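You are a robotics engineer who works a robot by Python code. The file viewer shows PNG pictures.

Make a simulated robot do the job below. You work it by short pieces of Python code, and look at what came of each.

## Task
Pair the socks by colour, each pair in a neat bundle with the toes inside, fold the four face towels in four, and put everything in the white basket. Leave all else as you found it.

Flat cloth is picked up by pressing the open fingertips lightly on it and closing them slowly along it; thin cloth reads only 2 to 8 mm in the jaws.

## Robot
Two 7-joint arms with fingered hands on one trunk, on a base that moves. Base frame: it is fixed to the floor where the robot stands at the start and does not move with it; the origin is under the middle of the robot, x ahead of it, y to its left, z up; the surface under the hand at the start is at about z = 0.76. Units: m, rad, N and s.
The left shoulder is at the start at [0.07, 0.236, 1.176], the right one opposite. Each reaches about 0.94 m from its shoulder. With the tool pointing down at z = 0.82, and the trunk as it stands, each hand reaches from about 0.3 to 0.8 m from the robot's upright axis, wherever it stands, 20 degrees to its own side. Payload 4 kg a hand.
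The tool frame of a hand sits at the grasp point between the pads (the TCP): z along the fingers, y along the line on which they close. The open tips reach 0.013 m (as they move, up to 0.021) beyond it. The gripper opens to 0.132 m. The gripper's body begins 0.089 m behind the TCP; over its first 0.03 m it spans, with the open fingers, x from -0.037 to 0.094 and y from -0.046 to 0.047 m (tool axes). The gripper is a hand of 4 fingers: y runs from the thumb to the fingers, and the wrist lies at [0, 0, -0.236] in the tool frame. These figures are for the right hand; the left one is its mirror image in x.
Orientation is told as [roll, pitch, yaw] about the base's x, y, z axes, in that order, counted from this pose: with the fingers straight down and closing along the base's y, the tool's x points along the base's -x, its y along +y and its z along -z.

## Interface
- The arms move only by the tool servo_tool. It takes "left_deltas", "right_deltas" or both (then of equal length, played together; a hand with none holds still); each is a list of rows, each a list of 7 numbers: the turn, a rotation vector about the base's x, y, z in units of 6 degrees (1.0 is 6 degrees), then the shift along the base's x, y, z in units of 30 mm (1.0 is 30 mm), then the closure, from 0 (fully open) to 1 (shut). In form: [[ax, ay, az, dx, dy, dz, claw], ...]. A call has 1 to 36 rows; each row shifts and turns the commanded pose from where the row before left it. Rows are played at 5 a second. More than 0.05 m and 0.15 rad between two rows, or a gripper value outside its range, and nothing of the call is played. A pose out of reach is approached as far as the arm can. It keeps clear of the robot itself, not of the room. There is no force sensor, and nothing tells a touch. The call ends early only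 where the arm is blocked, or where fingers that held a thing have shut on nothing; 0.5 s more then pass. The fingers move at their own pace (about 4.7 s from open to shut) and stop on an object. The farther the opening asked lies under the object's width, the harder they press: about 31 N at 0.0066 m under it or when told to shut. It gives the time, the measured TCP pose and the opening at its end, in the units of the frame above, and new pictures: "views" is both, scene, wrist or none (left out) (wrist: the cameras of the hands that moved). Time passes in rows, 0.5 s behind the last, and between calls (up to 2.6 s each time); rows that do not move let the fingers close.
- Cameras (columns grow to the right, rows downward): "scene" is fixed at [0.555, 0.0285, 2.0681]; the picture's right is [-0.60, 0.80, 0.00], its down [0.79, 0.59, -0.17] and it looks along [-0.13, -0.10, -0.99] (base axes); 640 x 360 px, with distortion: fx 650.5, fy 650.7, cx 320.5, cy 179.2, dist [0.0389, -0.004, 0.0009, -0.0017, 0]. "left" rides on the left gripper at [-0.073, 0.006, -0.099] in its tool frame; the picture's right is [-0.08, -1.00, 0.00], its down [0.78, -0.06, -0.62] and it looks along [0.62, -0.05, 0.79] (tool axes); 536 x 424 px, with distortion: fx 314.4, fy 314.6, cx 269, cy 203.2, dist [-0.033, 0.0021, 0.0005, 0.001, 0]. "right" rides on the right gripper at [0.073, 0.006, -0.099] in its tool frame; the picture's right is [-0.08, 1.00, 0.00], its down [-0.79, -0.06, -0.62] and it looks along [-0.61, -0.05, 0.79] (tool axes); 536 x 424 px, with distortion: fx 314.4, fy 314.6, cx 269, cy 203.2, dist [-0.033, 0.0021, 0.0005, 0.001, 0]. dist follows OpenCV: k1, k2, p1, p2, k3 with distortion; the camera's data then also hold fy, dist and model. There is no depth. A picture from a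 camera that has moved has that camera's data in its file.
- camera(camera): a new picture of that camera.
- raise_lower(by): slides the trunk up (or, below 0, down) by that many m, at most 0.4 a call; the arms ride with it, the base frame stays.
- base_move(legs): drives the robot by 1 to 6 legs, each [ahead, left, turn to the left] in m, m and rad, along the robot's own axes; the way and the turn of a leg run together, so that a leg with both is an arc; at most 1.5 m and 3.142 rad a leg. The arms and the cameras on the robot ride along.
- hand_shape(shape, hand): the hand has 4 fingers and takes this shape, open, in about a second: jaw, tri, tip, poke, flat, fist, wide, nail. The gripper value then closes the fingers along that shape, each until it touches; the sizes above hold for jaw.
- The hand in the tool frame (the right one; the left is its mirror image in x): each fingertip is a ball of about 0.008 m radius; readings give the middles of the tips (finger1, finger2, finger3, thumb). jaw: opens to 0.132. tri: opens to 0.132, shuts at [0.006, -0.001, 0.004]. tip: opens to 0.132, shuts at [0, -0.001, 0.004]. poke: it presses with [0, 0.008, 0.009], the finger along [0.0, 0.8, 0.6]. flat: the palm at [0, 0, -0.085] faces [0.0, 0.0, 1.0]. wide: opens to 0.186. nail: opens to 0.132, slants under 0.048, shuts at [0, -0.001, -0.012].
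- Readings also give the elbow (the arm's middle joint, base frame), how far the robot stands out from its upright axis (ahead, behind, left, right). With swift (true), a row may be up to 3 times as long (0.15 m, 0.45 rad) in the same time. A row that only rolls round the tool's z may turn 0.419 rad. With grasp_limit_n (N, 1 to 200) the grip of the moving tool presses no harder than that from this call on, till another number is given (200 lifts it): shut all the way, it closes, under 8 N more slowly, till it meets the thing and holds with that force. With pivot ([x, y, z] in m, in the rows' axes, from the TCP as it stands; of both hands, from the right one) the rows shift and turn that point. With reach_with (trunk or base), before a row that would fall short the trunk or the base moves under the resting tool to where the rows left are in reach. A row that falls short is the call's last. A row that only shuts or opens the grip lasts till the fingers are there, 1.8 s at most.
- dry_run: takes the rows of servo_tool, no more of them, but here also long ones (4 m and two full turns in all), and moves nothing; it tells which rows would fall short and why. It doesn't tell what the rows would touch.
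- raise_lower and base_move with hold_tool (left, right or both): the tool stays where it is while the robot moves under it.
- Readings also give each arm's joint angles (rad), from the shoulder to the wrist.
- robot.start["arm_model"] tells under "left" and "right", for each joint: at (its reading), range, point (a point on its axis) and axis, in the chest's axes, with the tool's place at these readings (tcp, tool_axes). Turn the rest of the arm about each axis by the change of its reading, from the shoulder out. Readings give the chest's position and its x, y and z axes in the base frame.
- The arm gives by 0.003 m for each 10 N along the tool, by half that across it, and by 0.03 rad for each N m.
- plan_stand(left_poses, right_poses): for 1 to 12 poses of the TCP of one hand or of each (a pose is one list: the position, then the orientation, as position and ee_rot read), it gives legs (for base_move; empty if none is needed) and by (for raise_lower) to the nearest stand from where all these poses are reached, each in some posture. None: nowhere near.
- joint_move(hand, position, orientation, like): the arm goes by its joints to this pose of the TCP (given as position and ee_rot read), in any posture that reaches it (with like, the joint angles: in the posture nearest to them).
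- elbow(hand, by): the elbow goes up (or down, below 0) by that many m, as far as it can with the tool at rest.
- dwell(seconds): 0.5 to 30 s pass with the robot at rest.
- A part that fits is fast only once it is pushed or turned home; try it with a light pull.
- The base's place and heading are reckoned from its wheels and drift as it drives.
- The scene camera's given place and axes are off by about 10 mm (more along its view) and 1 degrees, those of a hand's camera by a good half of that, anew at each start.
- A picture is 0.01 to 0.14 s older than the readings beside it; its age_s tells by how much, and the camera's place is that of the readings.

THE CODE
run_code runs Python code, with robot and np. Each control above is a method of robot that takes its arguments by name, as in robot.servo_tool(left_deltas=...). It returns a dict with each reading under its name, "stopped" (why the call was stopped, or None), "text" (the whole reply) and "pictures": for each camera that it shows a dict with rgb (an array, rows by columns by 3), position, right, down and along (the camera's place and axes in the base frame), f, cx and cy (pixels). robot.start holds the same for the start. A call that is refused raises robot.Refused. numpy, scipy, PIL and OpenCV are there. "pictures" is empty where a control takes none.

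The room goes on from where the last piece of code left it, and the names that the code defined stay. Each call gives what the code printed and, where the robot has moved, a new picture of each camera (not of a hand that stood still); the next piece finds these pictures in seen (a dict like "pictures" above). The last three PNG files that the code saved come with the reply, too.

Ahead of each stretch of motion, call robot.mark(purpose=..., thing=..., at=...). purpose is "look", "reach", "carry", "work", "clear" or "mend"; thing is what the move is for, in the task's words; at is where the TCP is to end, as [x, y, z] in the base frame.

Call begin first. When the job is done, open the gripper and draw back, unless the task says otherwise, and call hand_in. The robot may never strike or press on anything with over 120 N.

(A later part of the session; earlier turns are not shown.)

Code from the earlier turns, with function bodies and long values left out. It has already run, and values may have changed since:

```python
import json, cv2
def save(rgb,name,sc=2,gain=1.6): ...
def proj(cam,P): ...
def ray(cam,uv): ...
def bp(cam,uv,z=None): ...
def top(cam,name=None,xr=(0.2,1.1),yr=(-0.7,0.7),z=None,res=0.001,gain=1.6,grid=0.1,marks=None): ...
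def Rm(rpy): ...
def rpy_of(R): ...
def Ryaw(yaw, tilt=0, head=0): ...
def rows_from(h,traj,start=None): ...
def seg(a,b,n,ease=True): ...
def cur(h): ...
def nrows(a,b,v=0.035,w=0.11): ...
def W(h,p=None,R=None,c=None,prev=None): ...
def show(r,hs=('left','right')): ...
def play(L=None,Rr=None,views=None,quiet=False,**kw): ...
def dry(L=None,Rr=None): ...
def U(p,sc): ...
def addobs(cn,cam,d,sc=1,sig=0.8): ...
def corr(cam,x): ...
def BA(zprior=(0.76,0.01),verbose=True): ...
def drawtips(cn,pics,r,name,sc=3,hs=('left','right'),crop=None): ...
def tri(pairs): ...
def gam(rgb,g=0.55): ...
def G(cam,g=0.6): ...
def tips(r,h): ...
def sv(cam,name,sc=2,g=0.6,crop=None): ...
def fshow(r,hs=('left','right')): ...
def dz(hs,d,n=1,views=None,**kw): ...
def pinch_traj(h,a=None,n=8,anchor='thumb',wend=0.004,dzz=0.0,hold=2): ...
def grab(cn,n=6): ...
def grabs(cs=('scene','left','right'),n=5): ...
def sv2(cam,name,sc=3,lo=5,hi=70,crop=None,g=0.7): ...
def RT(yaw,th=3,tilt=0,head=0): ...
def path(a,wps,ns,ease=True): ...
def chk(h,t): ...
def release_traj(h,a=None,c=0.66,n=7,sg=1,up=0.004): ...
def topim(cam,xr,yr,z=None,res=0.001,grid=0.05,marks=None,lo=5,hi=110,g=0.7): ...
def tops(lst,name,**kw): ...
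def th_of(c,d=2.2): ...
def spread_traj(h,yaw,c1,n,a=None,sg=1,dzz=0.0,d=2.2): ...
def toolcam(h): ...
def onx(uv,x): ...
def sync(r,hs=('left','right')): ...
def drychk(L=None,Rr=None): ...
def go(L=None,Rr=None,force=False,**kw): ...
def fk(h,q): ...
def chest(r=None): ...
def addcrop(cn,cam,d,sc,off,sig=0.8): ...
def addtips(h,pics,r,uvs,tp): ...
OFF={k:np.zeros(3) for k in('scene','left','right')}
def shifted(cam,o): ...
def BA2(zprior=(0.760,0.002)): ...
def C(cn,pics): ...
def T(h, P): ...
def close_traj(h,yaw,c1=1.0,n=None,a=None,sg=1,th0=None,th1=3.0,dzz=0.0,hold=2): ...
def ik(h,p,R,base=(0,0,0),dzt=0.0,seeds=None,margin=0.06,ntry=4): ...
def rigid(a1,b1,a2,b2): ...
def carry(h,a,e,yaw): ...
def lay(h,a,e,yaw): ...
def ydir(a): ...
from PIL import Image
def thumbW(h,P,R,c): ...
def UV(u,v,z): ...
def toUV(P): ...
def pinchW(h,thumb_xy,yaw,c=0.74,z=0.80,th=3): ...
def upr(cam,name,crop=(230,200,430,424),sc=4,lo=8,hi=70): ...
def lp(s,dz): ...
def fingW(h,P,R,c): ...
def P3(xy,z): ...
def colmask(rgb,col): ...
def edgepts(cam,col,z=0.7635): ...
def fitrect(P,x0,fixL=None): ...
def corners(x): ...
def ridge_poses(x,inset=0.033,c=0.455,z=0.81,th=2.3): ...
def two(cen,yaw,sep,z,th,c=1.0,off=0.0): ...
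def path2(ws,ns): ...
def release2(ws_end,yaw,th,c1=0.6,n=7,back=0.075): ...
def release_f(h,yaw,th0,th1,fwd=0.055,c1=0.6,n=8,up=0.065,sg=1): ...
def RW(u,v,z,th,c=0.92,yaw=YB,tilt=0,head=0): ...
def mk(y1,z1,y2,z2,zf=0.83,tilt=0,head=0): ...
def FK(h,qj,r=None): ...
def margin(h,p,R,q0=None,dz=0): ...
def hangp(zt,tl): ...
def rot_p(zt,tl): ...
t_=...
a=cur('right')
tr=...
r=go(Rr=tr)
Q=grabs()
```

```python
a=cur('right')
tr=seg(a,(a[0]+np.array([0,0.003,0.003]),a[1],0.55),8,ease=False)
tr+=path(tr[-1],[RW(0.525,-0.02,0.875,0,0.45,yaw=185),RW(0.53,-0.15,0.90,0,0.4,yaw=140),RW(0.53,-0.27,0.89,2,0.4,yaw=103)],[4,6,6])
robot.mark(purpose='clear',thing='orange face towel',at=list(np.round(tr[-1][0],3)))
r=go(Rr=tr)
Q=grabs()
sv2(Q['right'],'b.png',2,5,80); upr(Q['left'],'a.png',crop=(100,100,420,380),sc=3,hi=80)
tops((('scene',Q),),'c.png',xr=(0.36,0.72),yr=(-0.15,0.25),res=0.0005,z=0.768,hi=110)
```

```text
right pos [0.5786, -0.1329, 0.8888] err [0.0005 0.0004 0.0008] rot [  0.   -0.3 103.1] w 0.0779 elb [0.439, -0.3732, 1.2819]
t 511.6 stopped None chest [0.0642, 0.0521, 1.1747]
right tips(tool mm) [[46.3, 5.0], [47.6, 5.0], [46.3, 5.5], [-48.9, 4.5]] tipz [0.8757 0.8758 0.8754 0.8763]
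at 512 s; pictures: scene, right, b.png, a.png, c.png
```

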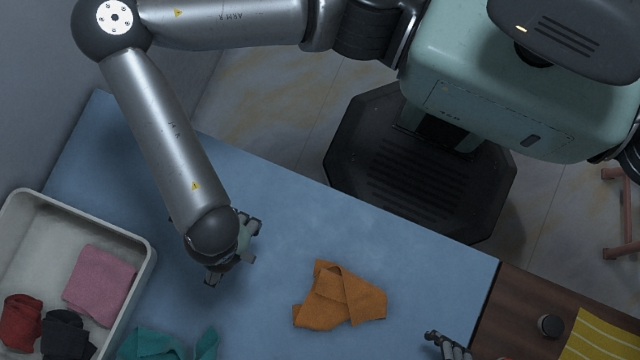

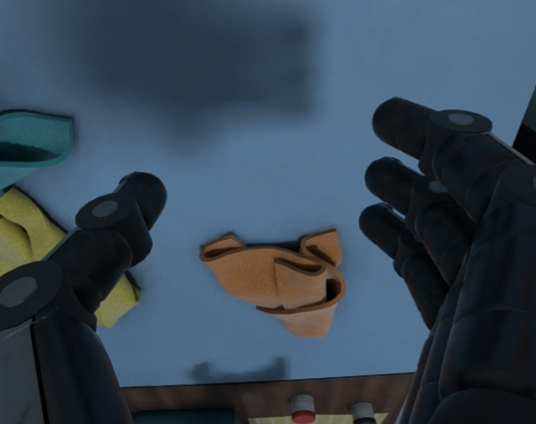

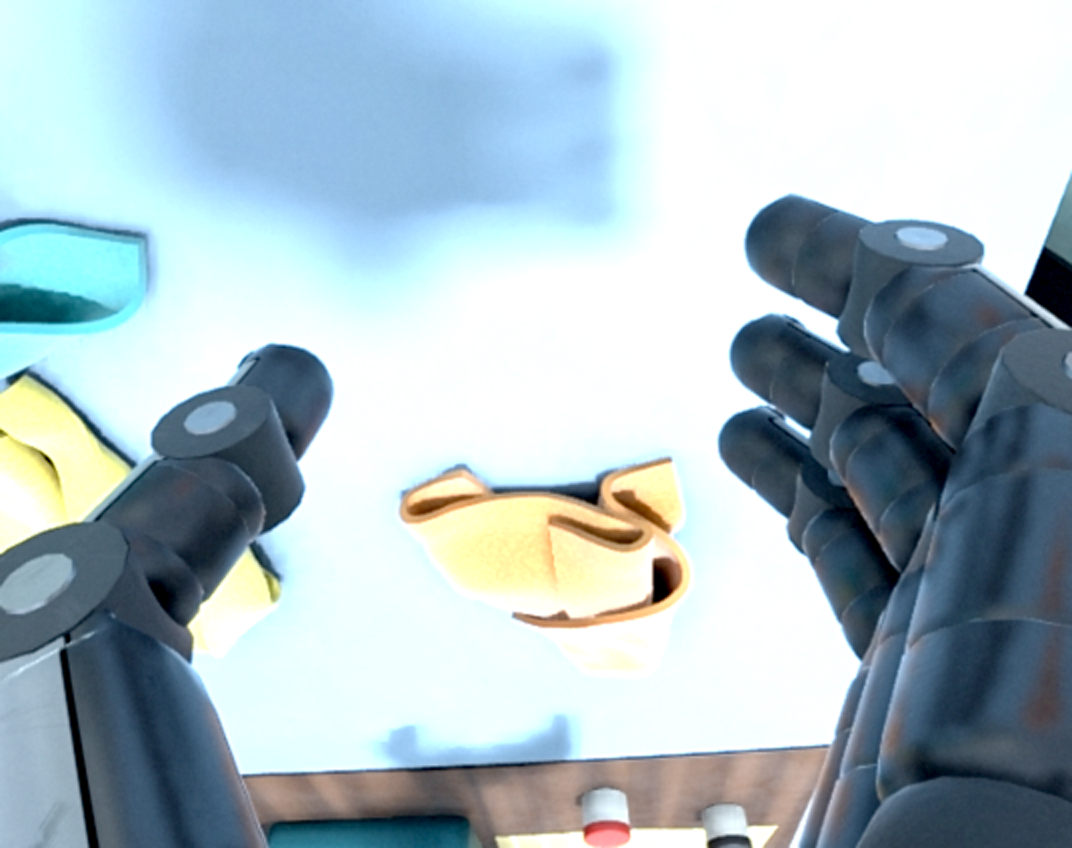

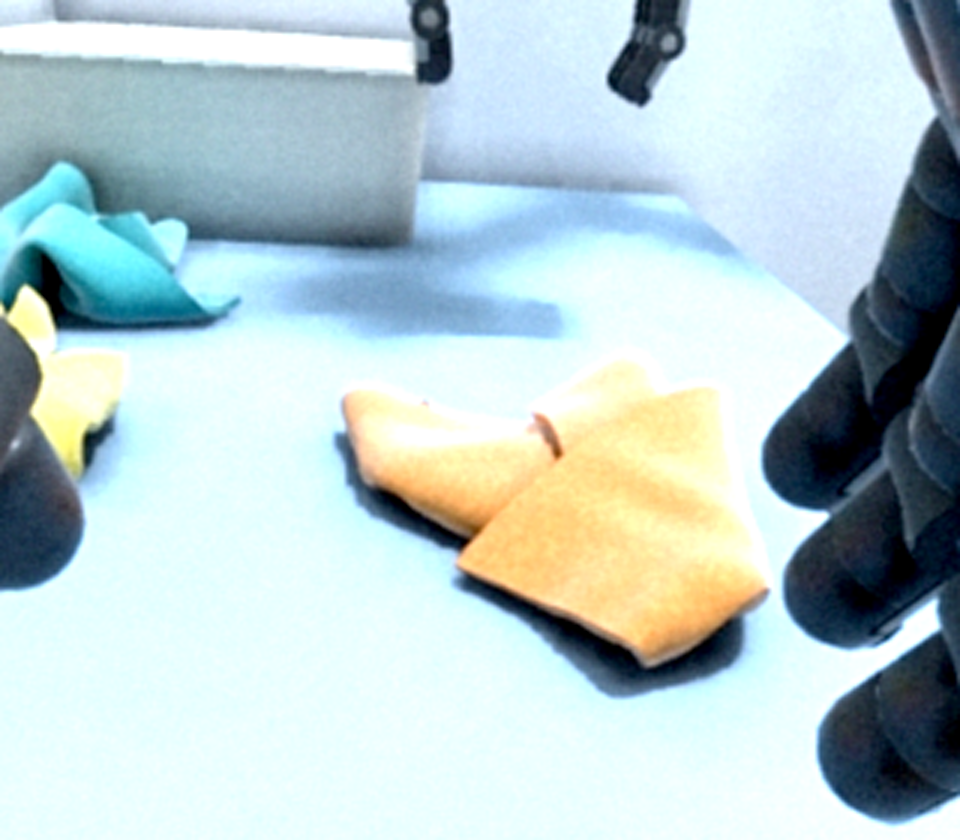

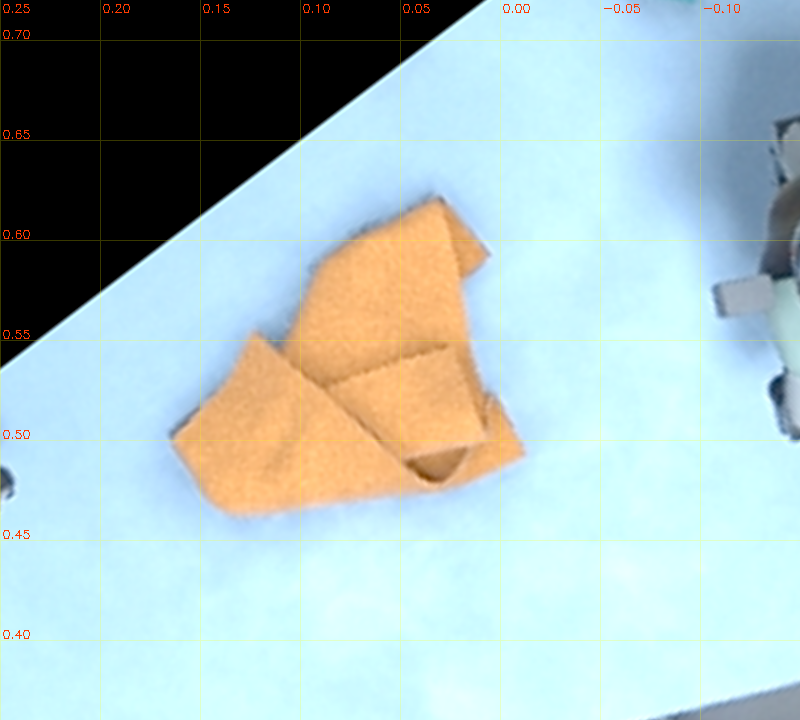

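```python
cl,cr,cs=C('left',Q),C('right',Q),C('scene',Q)
def U(px,py,crop=(100,100,420,380),sc=3): return (crop[2]-px/sc-0.5,crop[3]-py/sc-0.5)
def ray_top(cam,xy,z):  # pixel for a point seen in a top view
    return proj(cam,np.array([[xy[0],xy[1],z]]))[0]
for n,l,rr,s in (('D',U(458,566),(257.2,308.2),(0.5535,0.1225)),('C',U(533,414),(275,258.2),(0.548,0.025)),('apex',U(648,664),(300,336),(0.501,0.165))):
    sp=ray_top(cs,s,0.768)
    print(n,tri([(cl,l),(cr,rr)]).round(4),tri([(cl,l),(cs,sp)]).round(4),tri([(cr,rr),(cs,sp)]).round(4))
upr(Q['right'],'a.png',crop=(190,215,360,345),sc=6,hi=85)
upr(Q['left'],'b.png',crop=(155,140,320,275),sc=6,hi=85)
```

```text
D [0.5535 0.1224 0.7646] [0.5545 0.1229 0.7649] [0.5524 0.1226 0.7643]
C [0.5475 0.0193 0.7759] [0.5477 0.025  0.7781] [0.547  0.0248 0.7709]
apex [0.493  0.164  0.7722] [0.4986 0.1648 0.7716] [0.496  0.163  0.7741]
at 512 s; pictures: a.png, b.png
```

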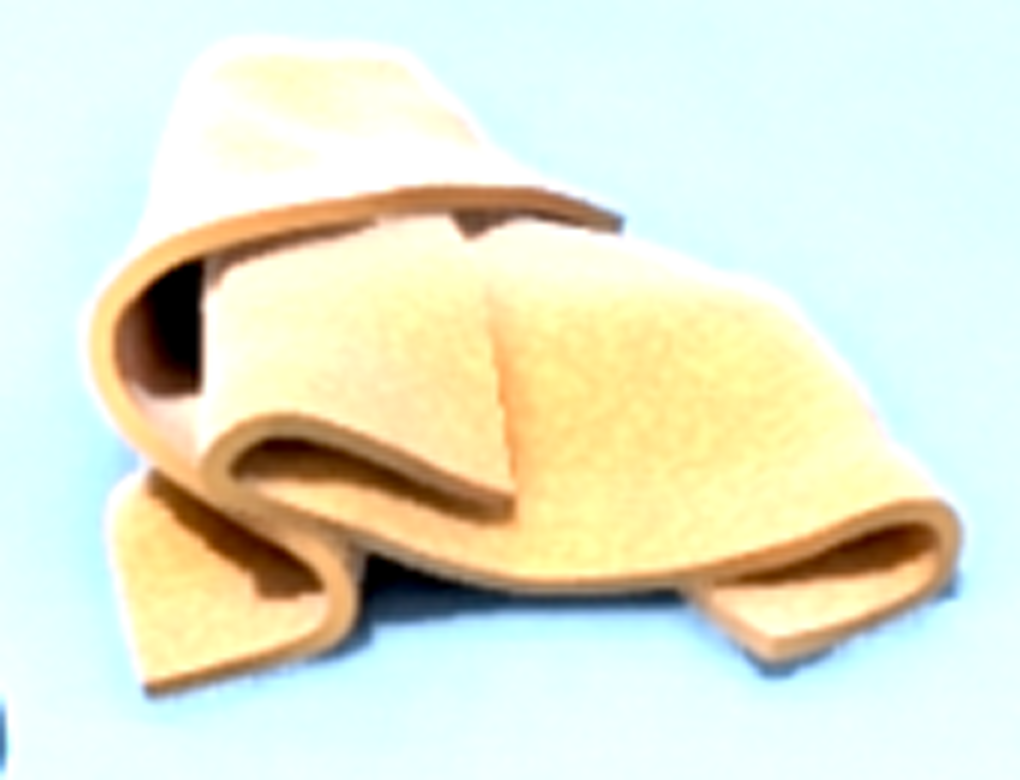

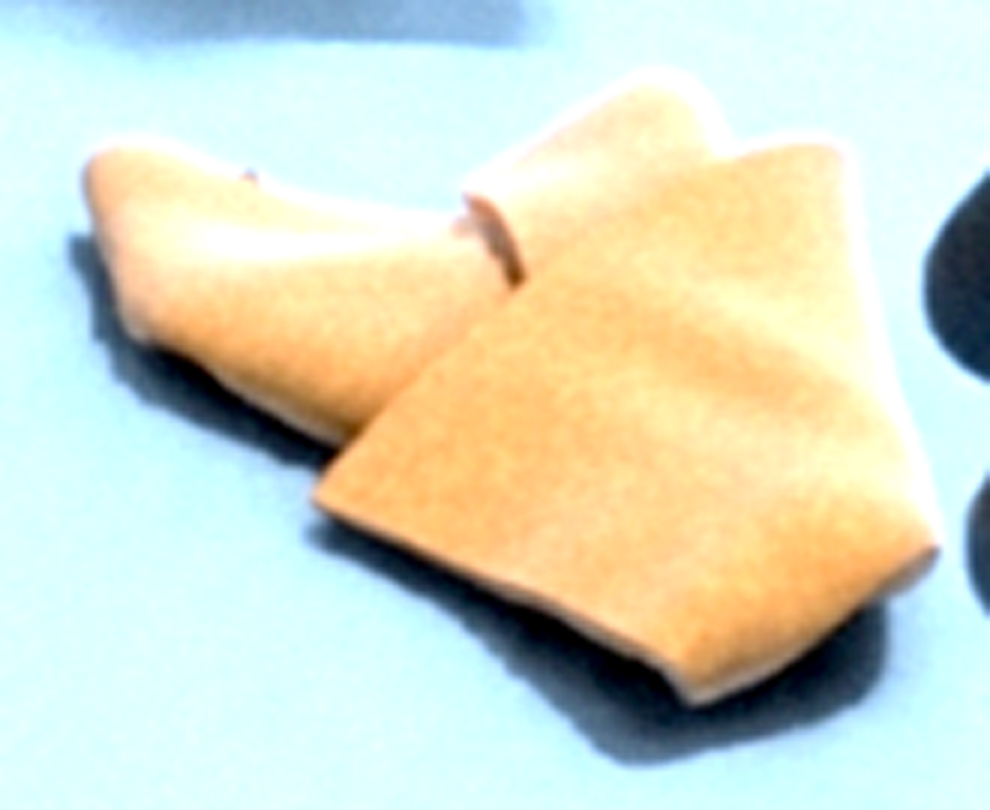

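```python
def tipsW(h,Pt,Pf,tilt=0,head=0):
    """waypoint from true positions of thumb ball and middle-finger ball"""
    Pt=np.array(Pt,float);Pf=np.array(Pf,float); d=Pf-Pt; s=np.linalg.norm(d)
    c=min(1.0,1-(s-0.018)/0.132); yaw=np.rad2deg(np.arctan2(d[1],d[0]))-90
    th=np.rad2deg(np.arcsin(d[2]/s))+np.rad2deg(0.002/max(s,0.04))+(1.0 if h=='right' else 0.3)
    return thumbW(h,Pt,RT(yaw,th,tilt,head),c)
aL=cur('left')
Pt=np.array([0.5385,0.125,0.7695]); 
w0=tipsW('left',Pt+[0,0.012,0.045],(0.481,0.131,0.826))
w1=tipsW('left',Pt,(0.481,0.119,0.789))
tr=path(aL,[w0,w1],[8,5])
robot.mark(purpose='reach',thing='orange face towel',at=list(np.round(w1[0],3)))
r=go(L=tr)
print(tips(r,'left')+OFF['left'])
Q=grabs()
sv2(Q['left'],'a.png',2,5,70); upr(Q['right'],'b.png',crop=(190,215,360,375),sc=5,hi=85)
```

```text
left pos [0.5062, 0.1191, 0.7857] err [ 0.0009 -0.0017  0.0037] rot [20.7  0.  95.6] w 0.0418 elb [0.4189, 0.3151, 1.2098]
t 514.5 stopped None chest [0.0642, 0.0509, 1.176]
left tips(tool mm) [[28.8, 6.1], [28.6, 5.6], [28.9, 5.6], [-30.0, 3.5]] tipz [0.7822 0.7826 0.7827 0.7638]
[[0.48060847 0.13916576 0.79033115]
 [0.48327451 0.11581464 0.79072828]
 [0.48519142 0.09349505 0.79083425]
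 [0.53858122 0.12116301 0.77199482]]
at 515 s; pictures: scene, left, a.png, b.png
```

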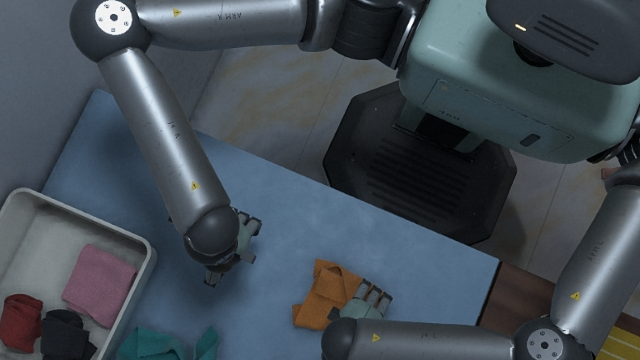

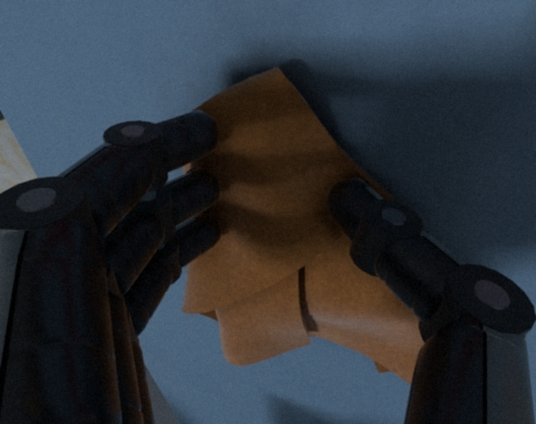

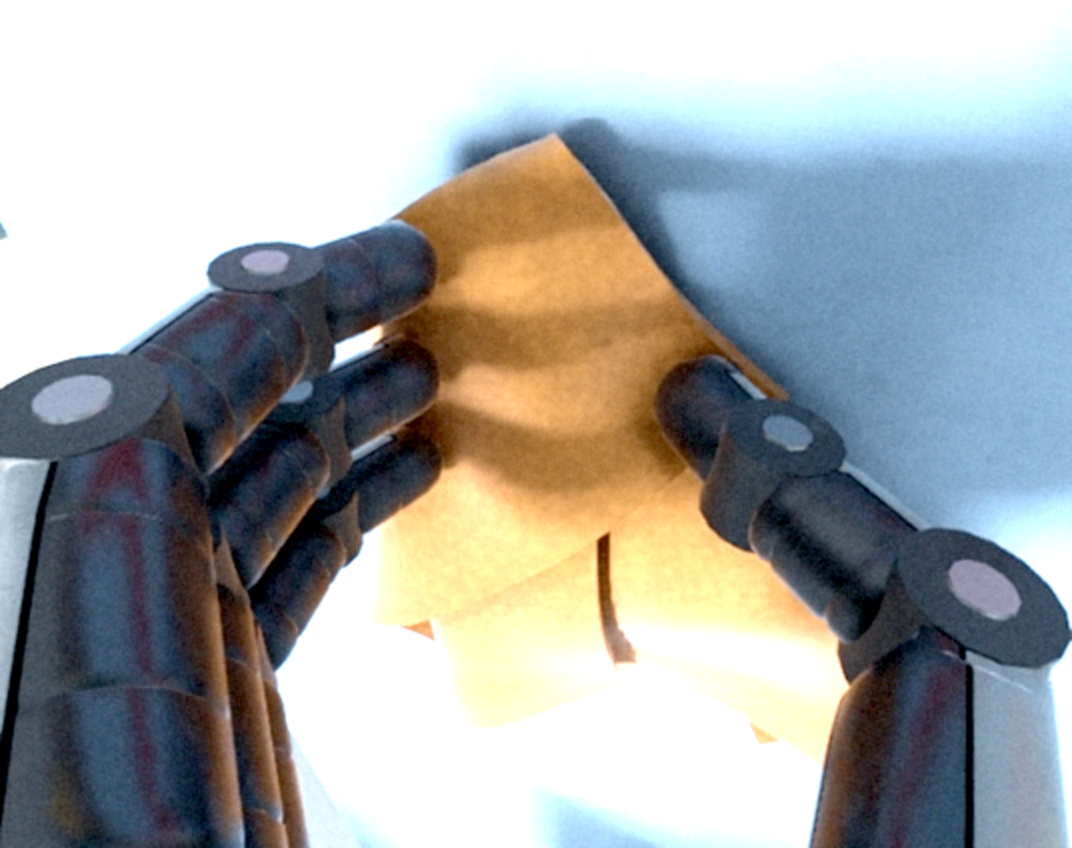

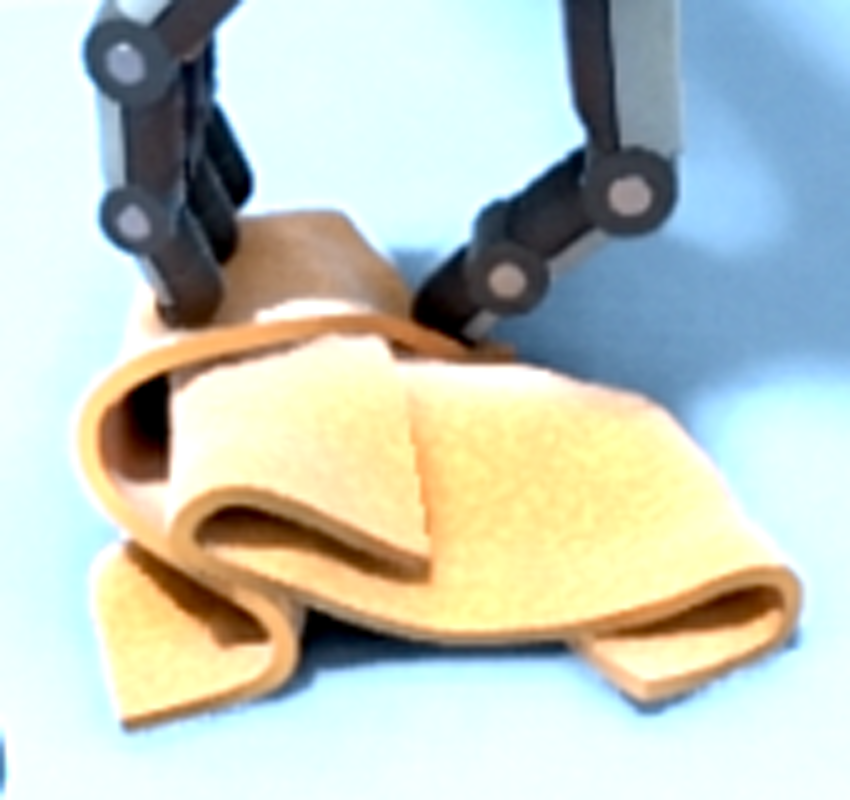

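```python
aL=cur('left')
Pt2=Pt+[0,0.002,0.0008]
ws=[tipsW('left',Pt2,p) for p in ((0.485,0.1215,0.7845),(0.495,0.1225,0.784),(0.507,0.1238,0.784))]
tr=path(aL,ws,[2,3,4])+[ws[-1]]
r=go(L=tr)
print(tips(r,'left')+OFF['left'])
Q=grabs(('left','right'))
sv2(Q['left'],'a.png',2,5,60); upr(Q['right'],'b.png',crop=(190,215,360,375),sc=5,hi=85)
```

```text
left pos [0.5188, 0.122, 0.7813] err [ 0.0002 -0.0023  0.0016] rot [26.8  0.2 95.4] w 0.0136 elb [0.4201, 0.2792, 1.194]
t 517.0 stopped None chest [0.0643, 0.0507, 1.1758]
left tips(tool mm) [[14.0, 5.2], [15.9, 5.4], [15.7, 5.3], [-11.9, 2.6]] tipz [0.7749 0.7757 0.7757 0.7656]
[[0.50750349 0.14333755 0.78307049]
 [0.50786996 0.12047278 0.78381749]
 [0.5103407  0.09669988 0.78388822]
 [0.53388744 0.12229807 0.77377761]]
at 517 s; pictures: scene, left, a.png, b.png
```

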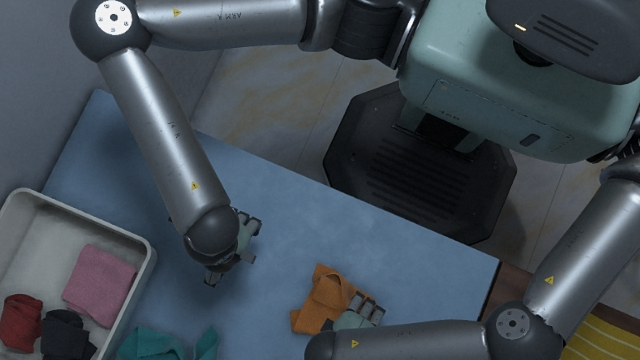

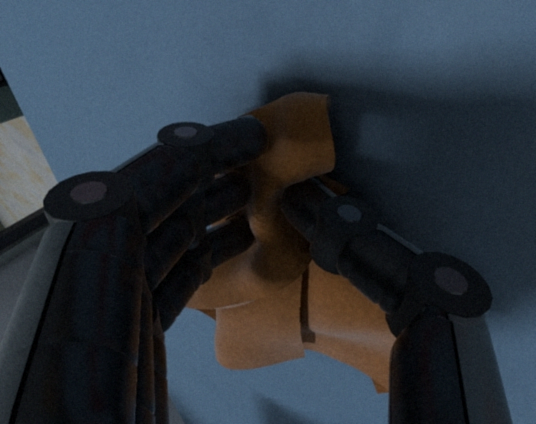

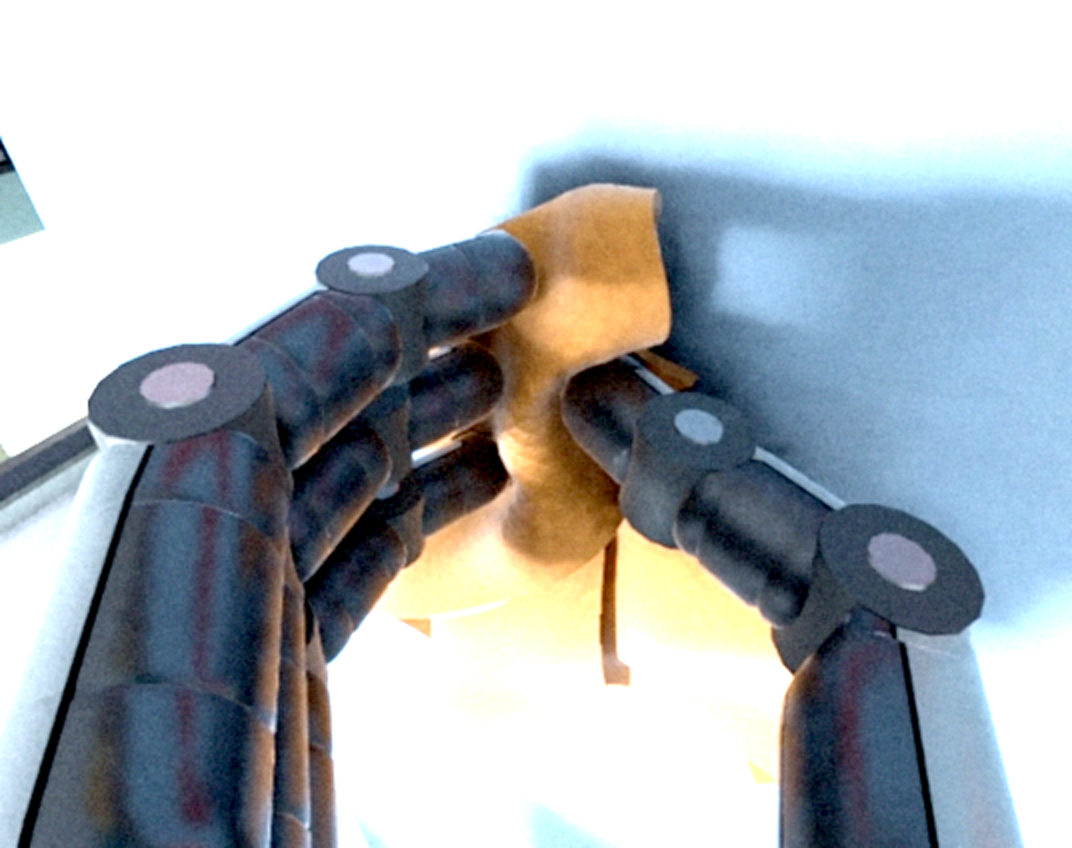

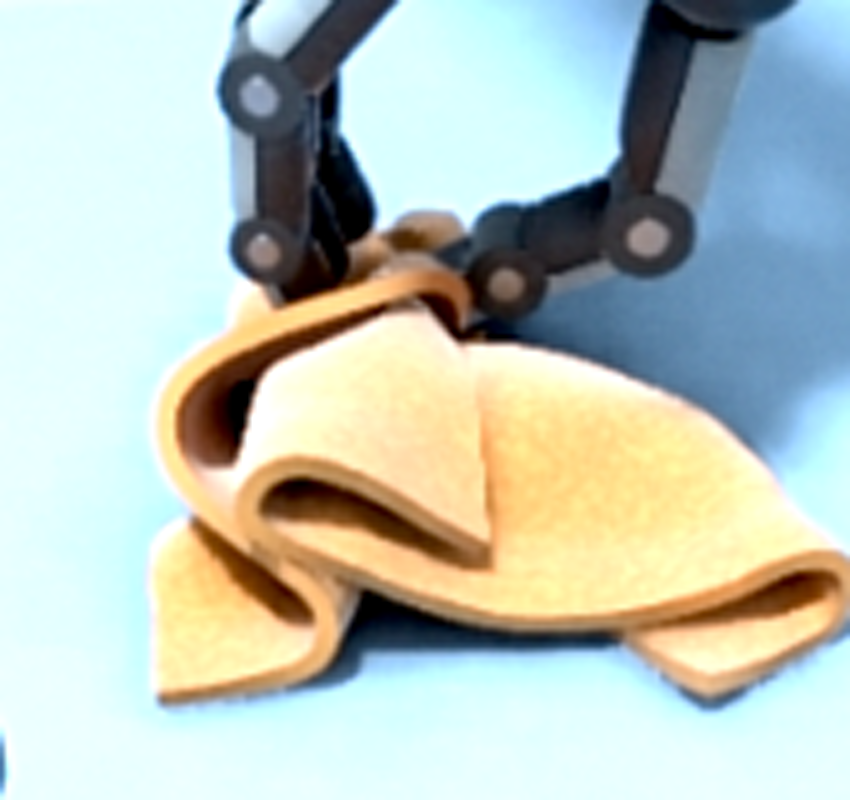

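```python
cr=C('right',Q)
def hit_y(cam,uv,y):
    d=ray(cam,[uv])[0]; o=np.array(cam['position']); return o+d*(y-o[1])/d[1]
cp=(190,215,360,375)
for n,p,ys in (('edge crest',(420,265),(0.085,0.095)),('inner top',(415,303),(0.085,0.095)),('mid',(405,252),(0.11,0.12)),('far crest',(420,212),(0.135,0.15))):
    print(n,[hit_y(cr,U(*p,crop=cp,sc=5),y).round(4) for y in ys])
upr(Q['right'],'b.png',crop=(240,290,320,350),sc=11,hi=70)
```

```text
edge crest [array([0.536 , 0.085 , 0.8036]), array([0.5341, 0.095 , 0.7974])]
inner top [array([0.5346, 0.085 , 0.7945]), array([0.5327, 0.095 , 0.788 ])]
mid [array([0.528, 0.11 , 0.791]), array([0.526 , 0.12  , 0.7849])]
far crest [array([0.5271, 0.135 , 0.7865]), array([0.5242, 0.15  , 0.7777])]
at 517 s; pictures: b.png
```

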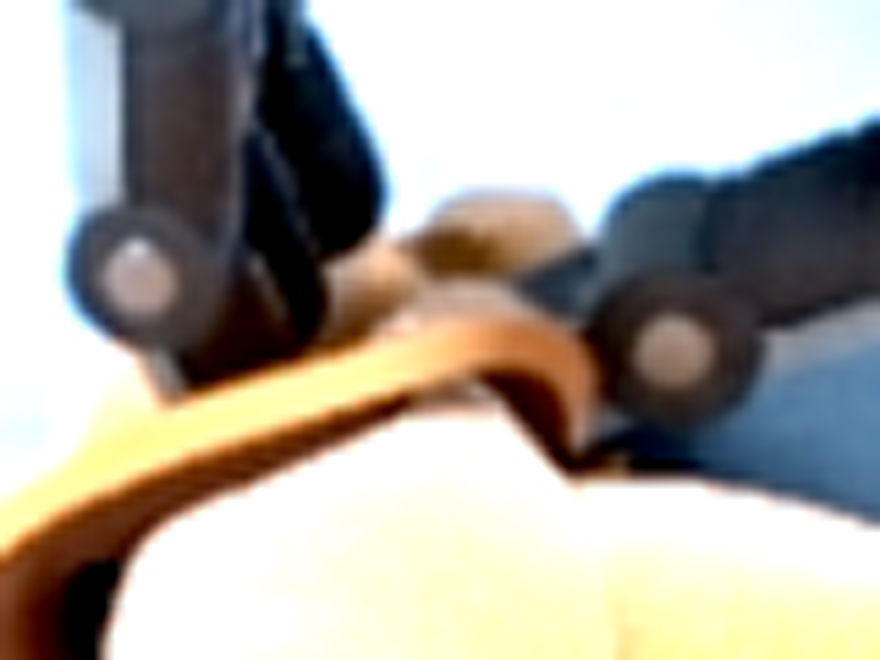

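```python
aL=cur('left')
e=(aL[0]+np.array([0.001,0,0.004]),RT(96,16),1.0)
tr=seg(aL,e,5,ease=False)+[e,e]
r=go(L=tr)
print(tips(r,'left')+OFF['left'])
Q=grabs(('left','right'))
sv2(Q['left'],'a.png',2,5,60); upr(Q['right'],'b.png',crop=(190,215,360,375),sc=5,hi=85)
```

```text
left pos [0.519, 0.1221, 0.7856] err [-0.0006 -0.0022  0.0019] rot [16.4 -0.1 95.9] w 0.0095 elb [0.4181, 0.3229, 1.2129]
t 518.5 stopped None chest [0.0644, 0.0509, 1.1758]
left tips(tool mm) [[8.3, 2.1], [14.9, 4.6], [11.4, 4.5], [-8.7, 1.5]] tipz [0.778  0.7774 0.7765 0.7737]
[[0.51376101 0.14392595 0.7861388 ]
 [0.50917182 0.1199266  0.78555552]
 [0.51491943 0.09730016 0.78461785]
 [0.53250005 0.12295336 0.78187284]]
at 519 s; pictures: scene, left, a.png, b.png
```

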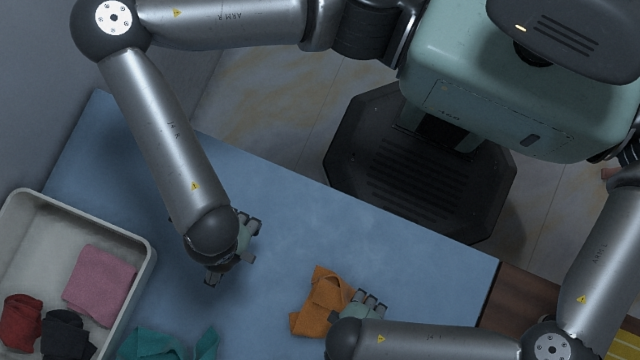

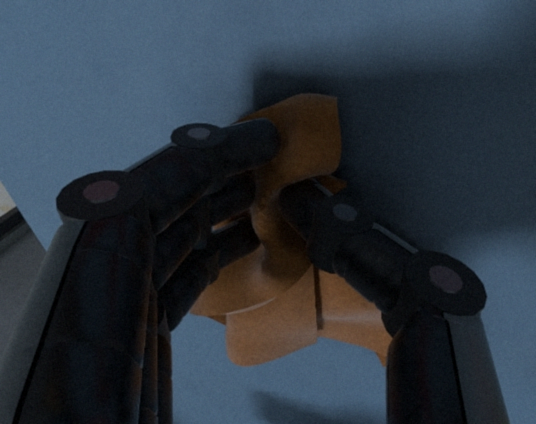

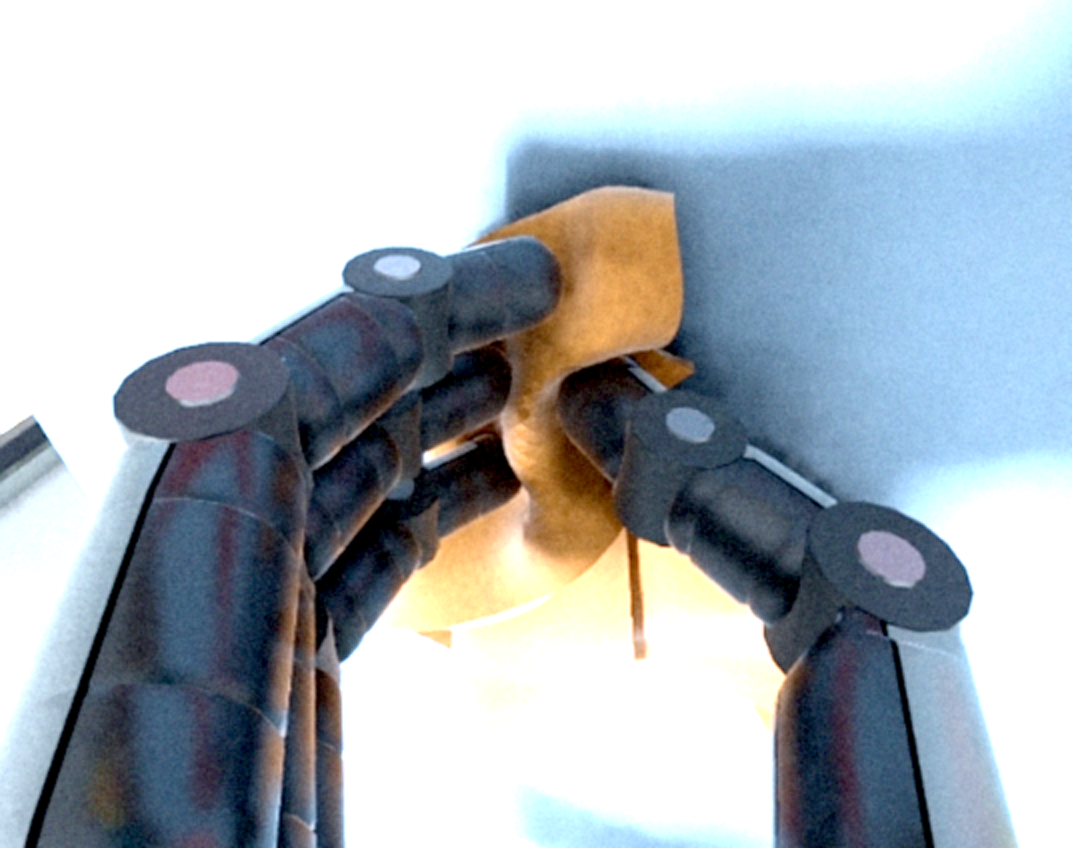

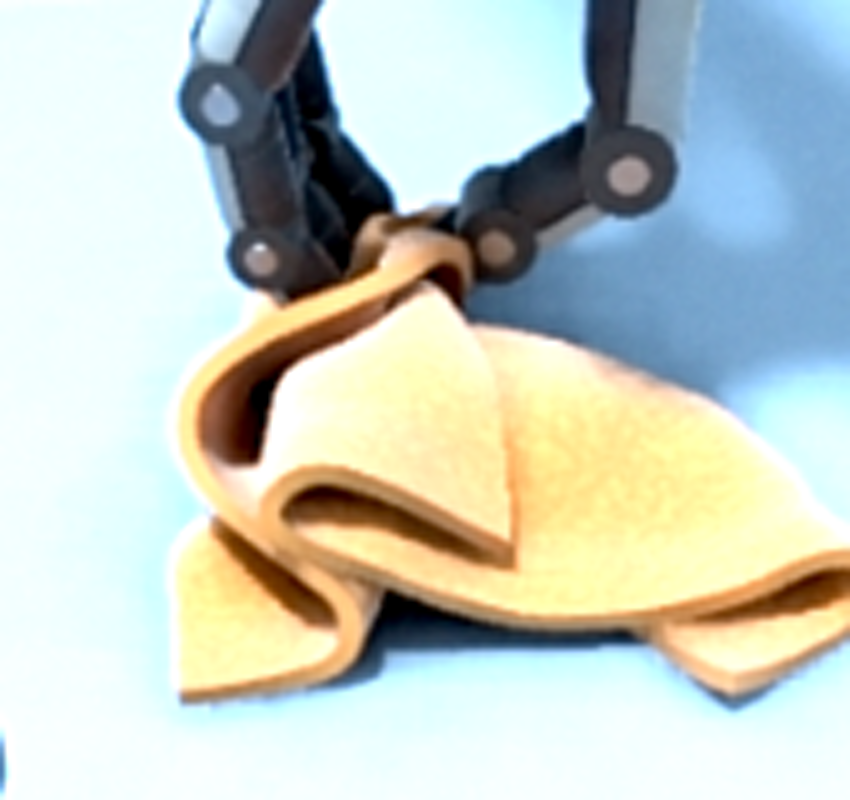

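```python
aL=cur('left')
e=(aL[0]+np.array([-0.02,0.02,0.055]),RT(96,4),1.0)
robot.mark(purpose='work',thing='orange face towel',at=list(np.round(e[0],3)))
r=go(L=seg(aL,e,6))
Q=grabs()
sv2(Q['left'],'a.png',2,5,60); upr(Q['right'],'b.png',crop=(190,215,370,395),sc=5,hi=85)
```

```text
left pos [0.4995, 0.1427, 0.8398] err [-0.0001 -0.0016  0.0011] rot [ 4.4 -0.1 95.8] w 0.0095 elb [0.398, 0.3809, 1.266]
t 520.2 stopped None chest [0.0645, 0.0512, 1.1751]
left tips(tool mm) [[7.4, 2.4], [14.3, 5.4], [10.0, 3.8], [-8.7, 1.5]] tipz [0.83   0.8275 0.8287 0.8296]
at 520 s; pictures: scene, left, a.png, b.png
```

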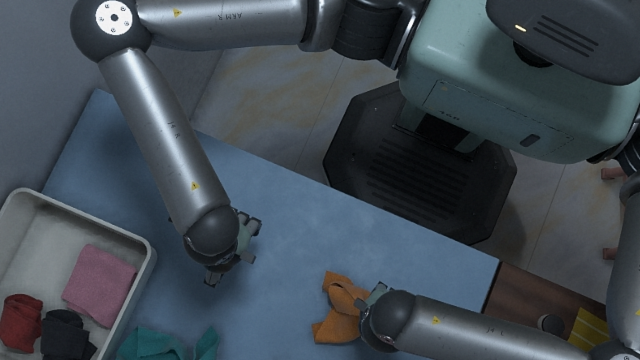

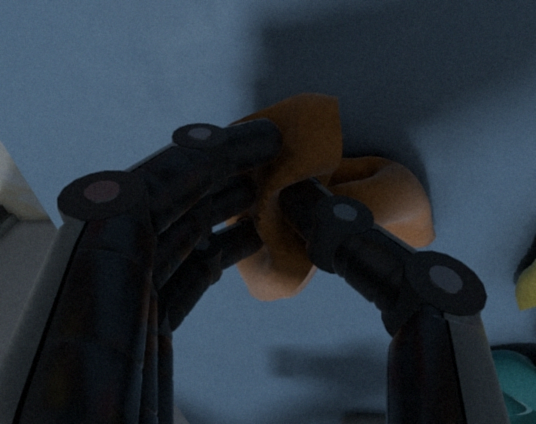

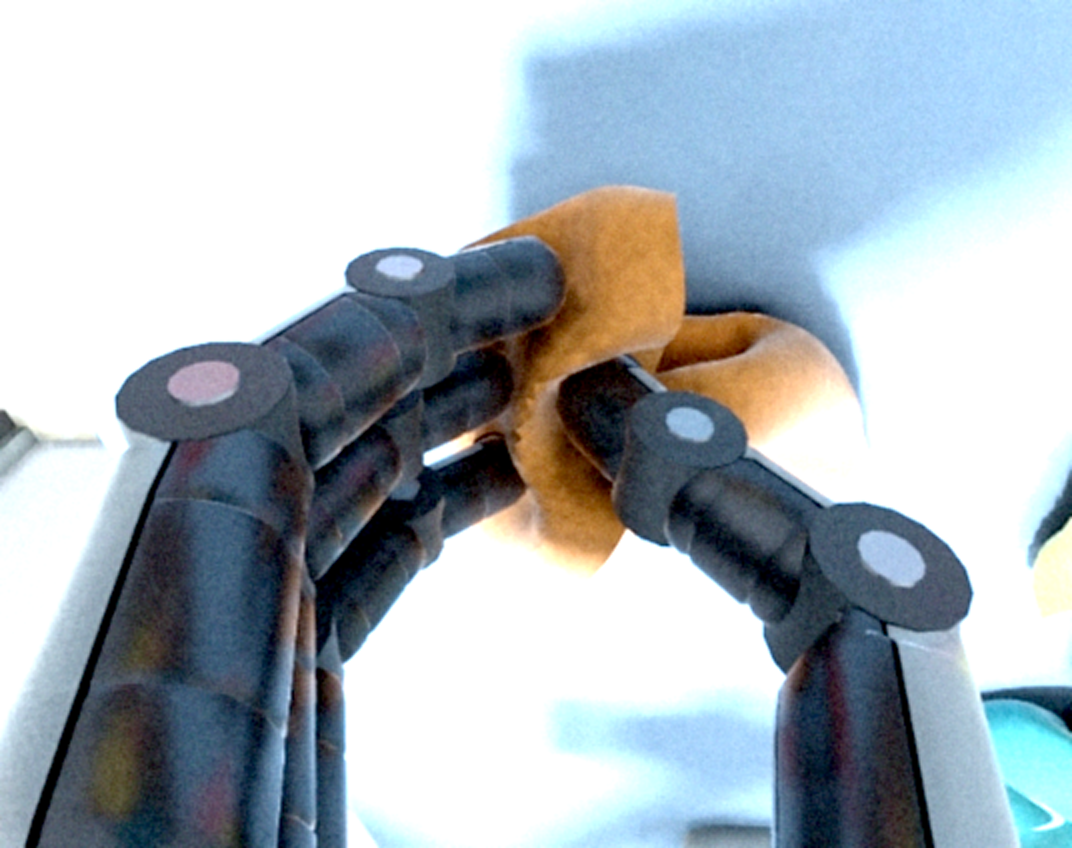

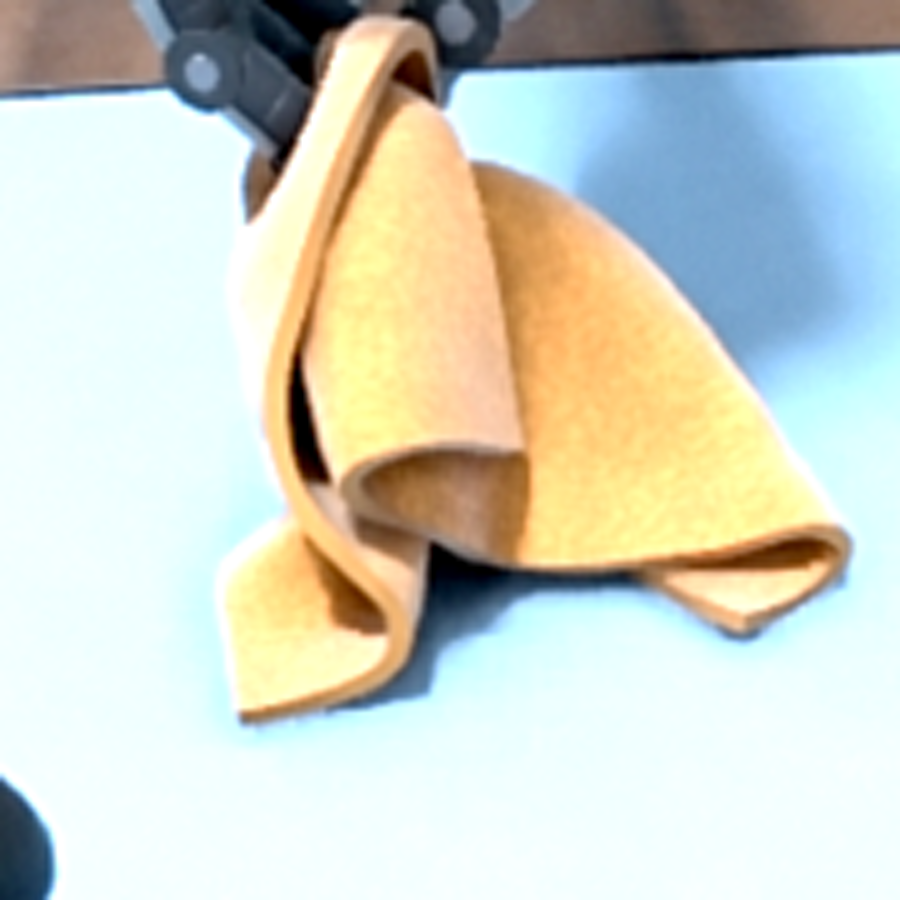

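```python
sv2(Q['scene'],'a.png',8,5,110,crop=(295,255,400,355))
cr,cs=C('right',Q),C('scene',Q)
cp=(190,215,370,395)
pts={'C':(522,452),'tubetop':(420,445),'tubeapex':(347,497),'mid':(500,563),'A':(242,718),'B':(742,628),'Bfold':(848,545),'DAedge':(275,420)}
im=np.array(Image.open('a.png'))
for i,(n,p) in enumerate(pts.items()):
    d=ray(cr,[U(*p,crop=cp,sc=5)])[0]; o=np.array(cr['position'])
    for z in (0.765,0.775,0.785,0.795,0.805,0.815):
        P=o+d*(z-o[2])/d[2]; uv=proj(cs,P[None])[0]
        cv2.circle(im,(int((uv[0]+0.5-295)*8),int((uv[1]+0.5-255)*8)),2,[(255,0,0),(0,255,0),(0,0,255),(255,255,0),(255,0,255),(0,255,255),(255,255,255),(0,0,0)][i],-1)
    print(n,[ (o+d*(z-o[2])/d[2]).round(3) for z in (0.765,0.785,0.805)])
Image.fromarray(im).save('b.png')
```

```text
C [array([0.543, 0.112, 0.765]), array([0.548, 0.083, 0.785]), array([0.552, 0.054, 0.805])]
tubetop [array([0.519, 0.111, 0.765]), array([0.525, 0.082, 0.785]), array([0.532, 0.054, 0.805])]
tubeapex [array([0.506, 0.089, 0.765]), array([0.513, 0.062, 0.785]), array([0.521, 0.035, 0.805])]
mid [array([0.545, 0.07 , 0.765]), array([0.549, 0.045, 0.785]), array([0.553, 0.019, 0.805])]
A [array([0.5  , 0.014, 0.765]), array([ 0.508, -0.006,  0.785]), array([ 0.517, -0.026,  0.805])]
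B [array([0.599, 0.055, 0.765]), array([0.598, 0.031, 0.785]), array([0.598, 0.008, 0.805])]
Bfold [array([0.621, 0.087, 0.765]), array([0.618, 0.06 , 0.785]), array([0.616, 0.033, 0.805])]
DAedge [array([0.481, 0.117, 0.765]), array([0.491, 0.088, 0.785]), array([0.501, 0.058, 0.805])]
at 520 s; pictures: a.png, b.png
```

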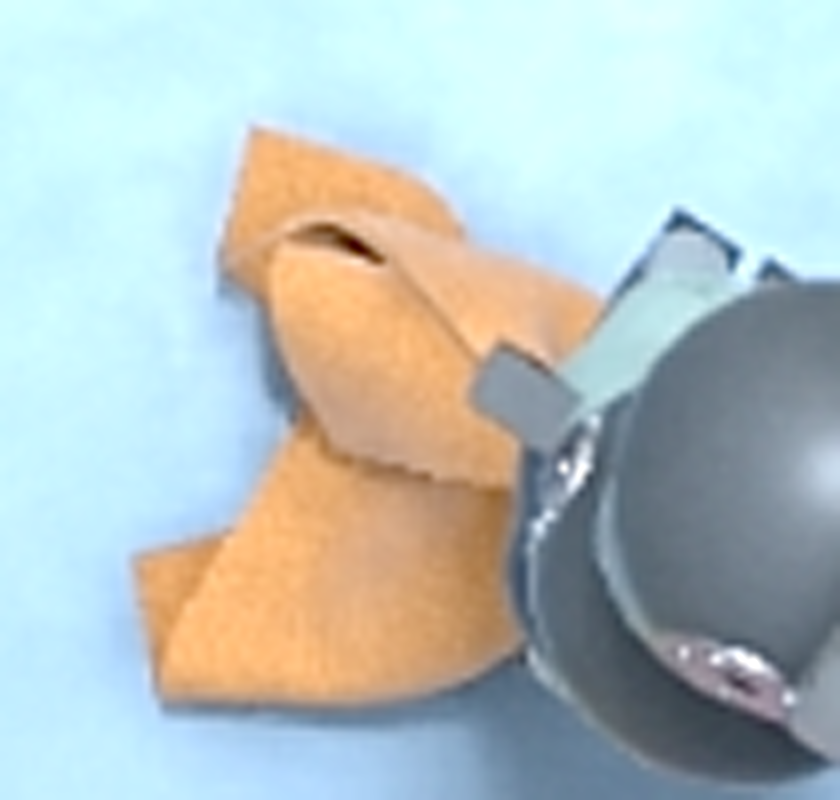

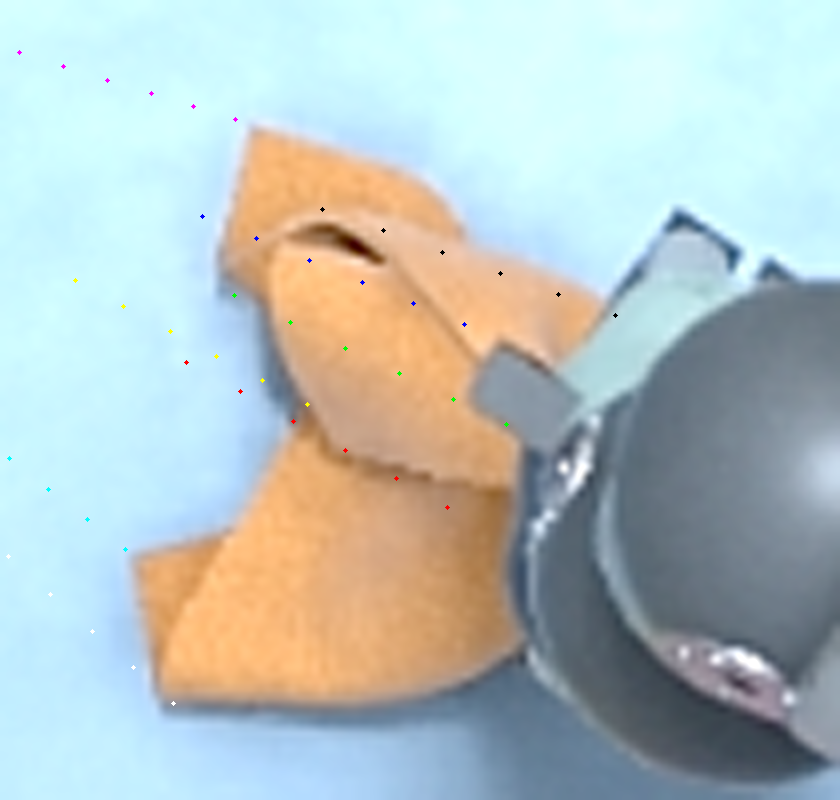

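```python
a=cur('right')
w0=tipsW('right',(0.59,0.0,0.825),(0.52,-0.018,0.848),15,105)
w1=tipsW('right',(0.572,0.060,0.785),(0.514,0.045,0.815),22,105)
tr=path(a,[w0,w1],[7,5])
robot.mark(purpose='reach',thing='orange face towel',at=[0.53,0.07,0.805])
r=go(Rr=tr)
print(tips(r,'right')+OFF['right'])
Q=grabs()
sv2(Q['right'],'a.png',2,5,60); sv2(Q['left'],'b.png',2,5,60)
```

```text
right pos [0.5458, 0.0504, 0.8011] err [-0.0001  0.0005  0.0006] rot [ 27.3 -22.4 104.3] w 0.0496 elb [0.527, -0.2181, 1.204]
t 523.2 stopped None chest [0.0651, 0.0519, 1.1758]
right tips(tool mm) [[32.0, 5.1], [33.2, 4.6], [32.8, 4.4], [-34.5, 3.3]] tipz [0.794  0.8031 0.8123 0.7757]
[[0.52300218 0.01336602 0.80168074]
 [0.51738687 0.0319603  0.81075659]
 [0.51227983 0.05375015 0.819974  ]
 [0.57325118 0.05867713 0.78335475]]
at 523 s; pictures: scene, right, a.png, b.png
```

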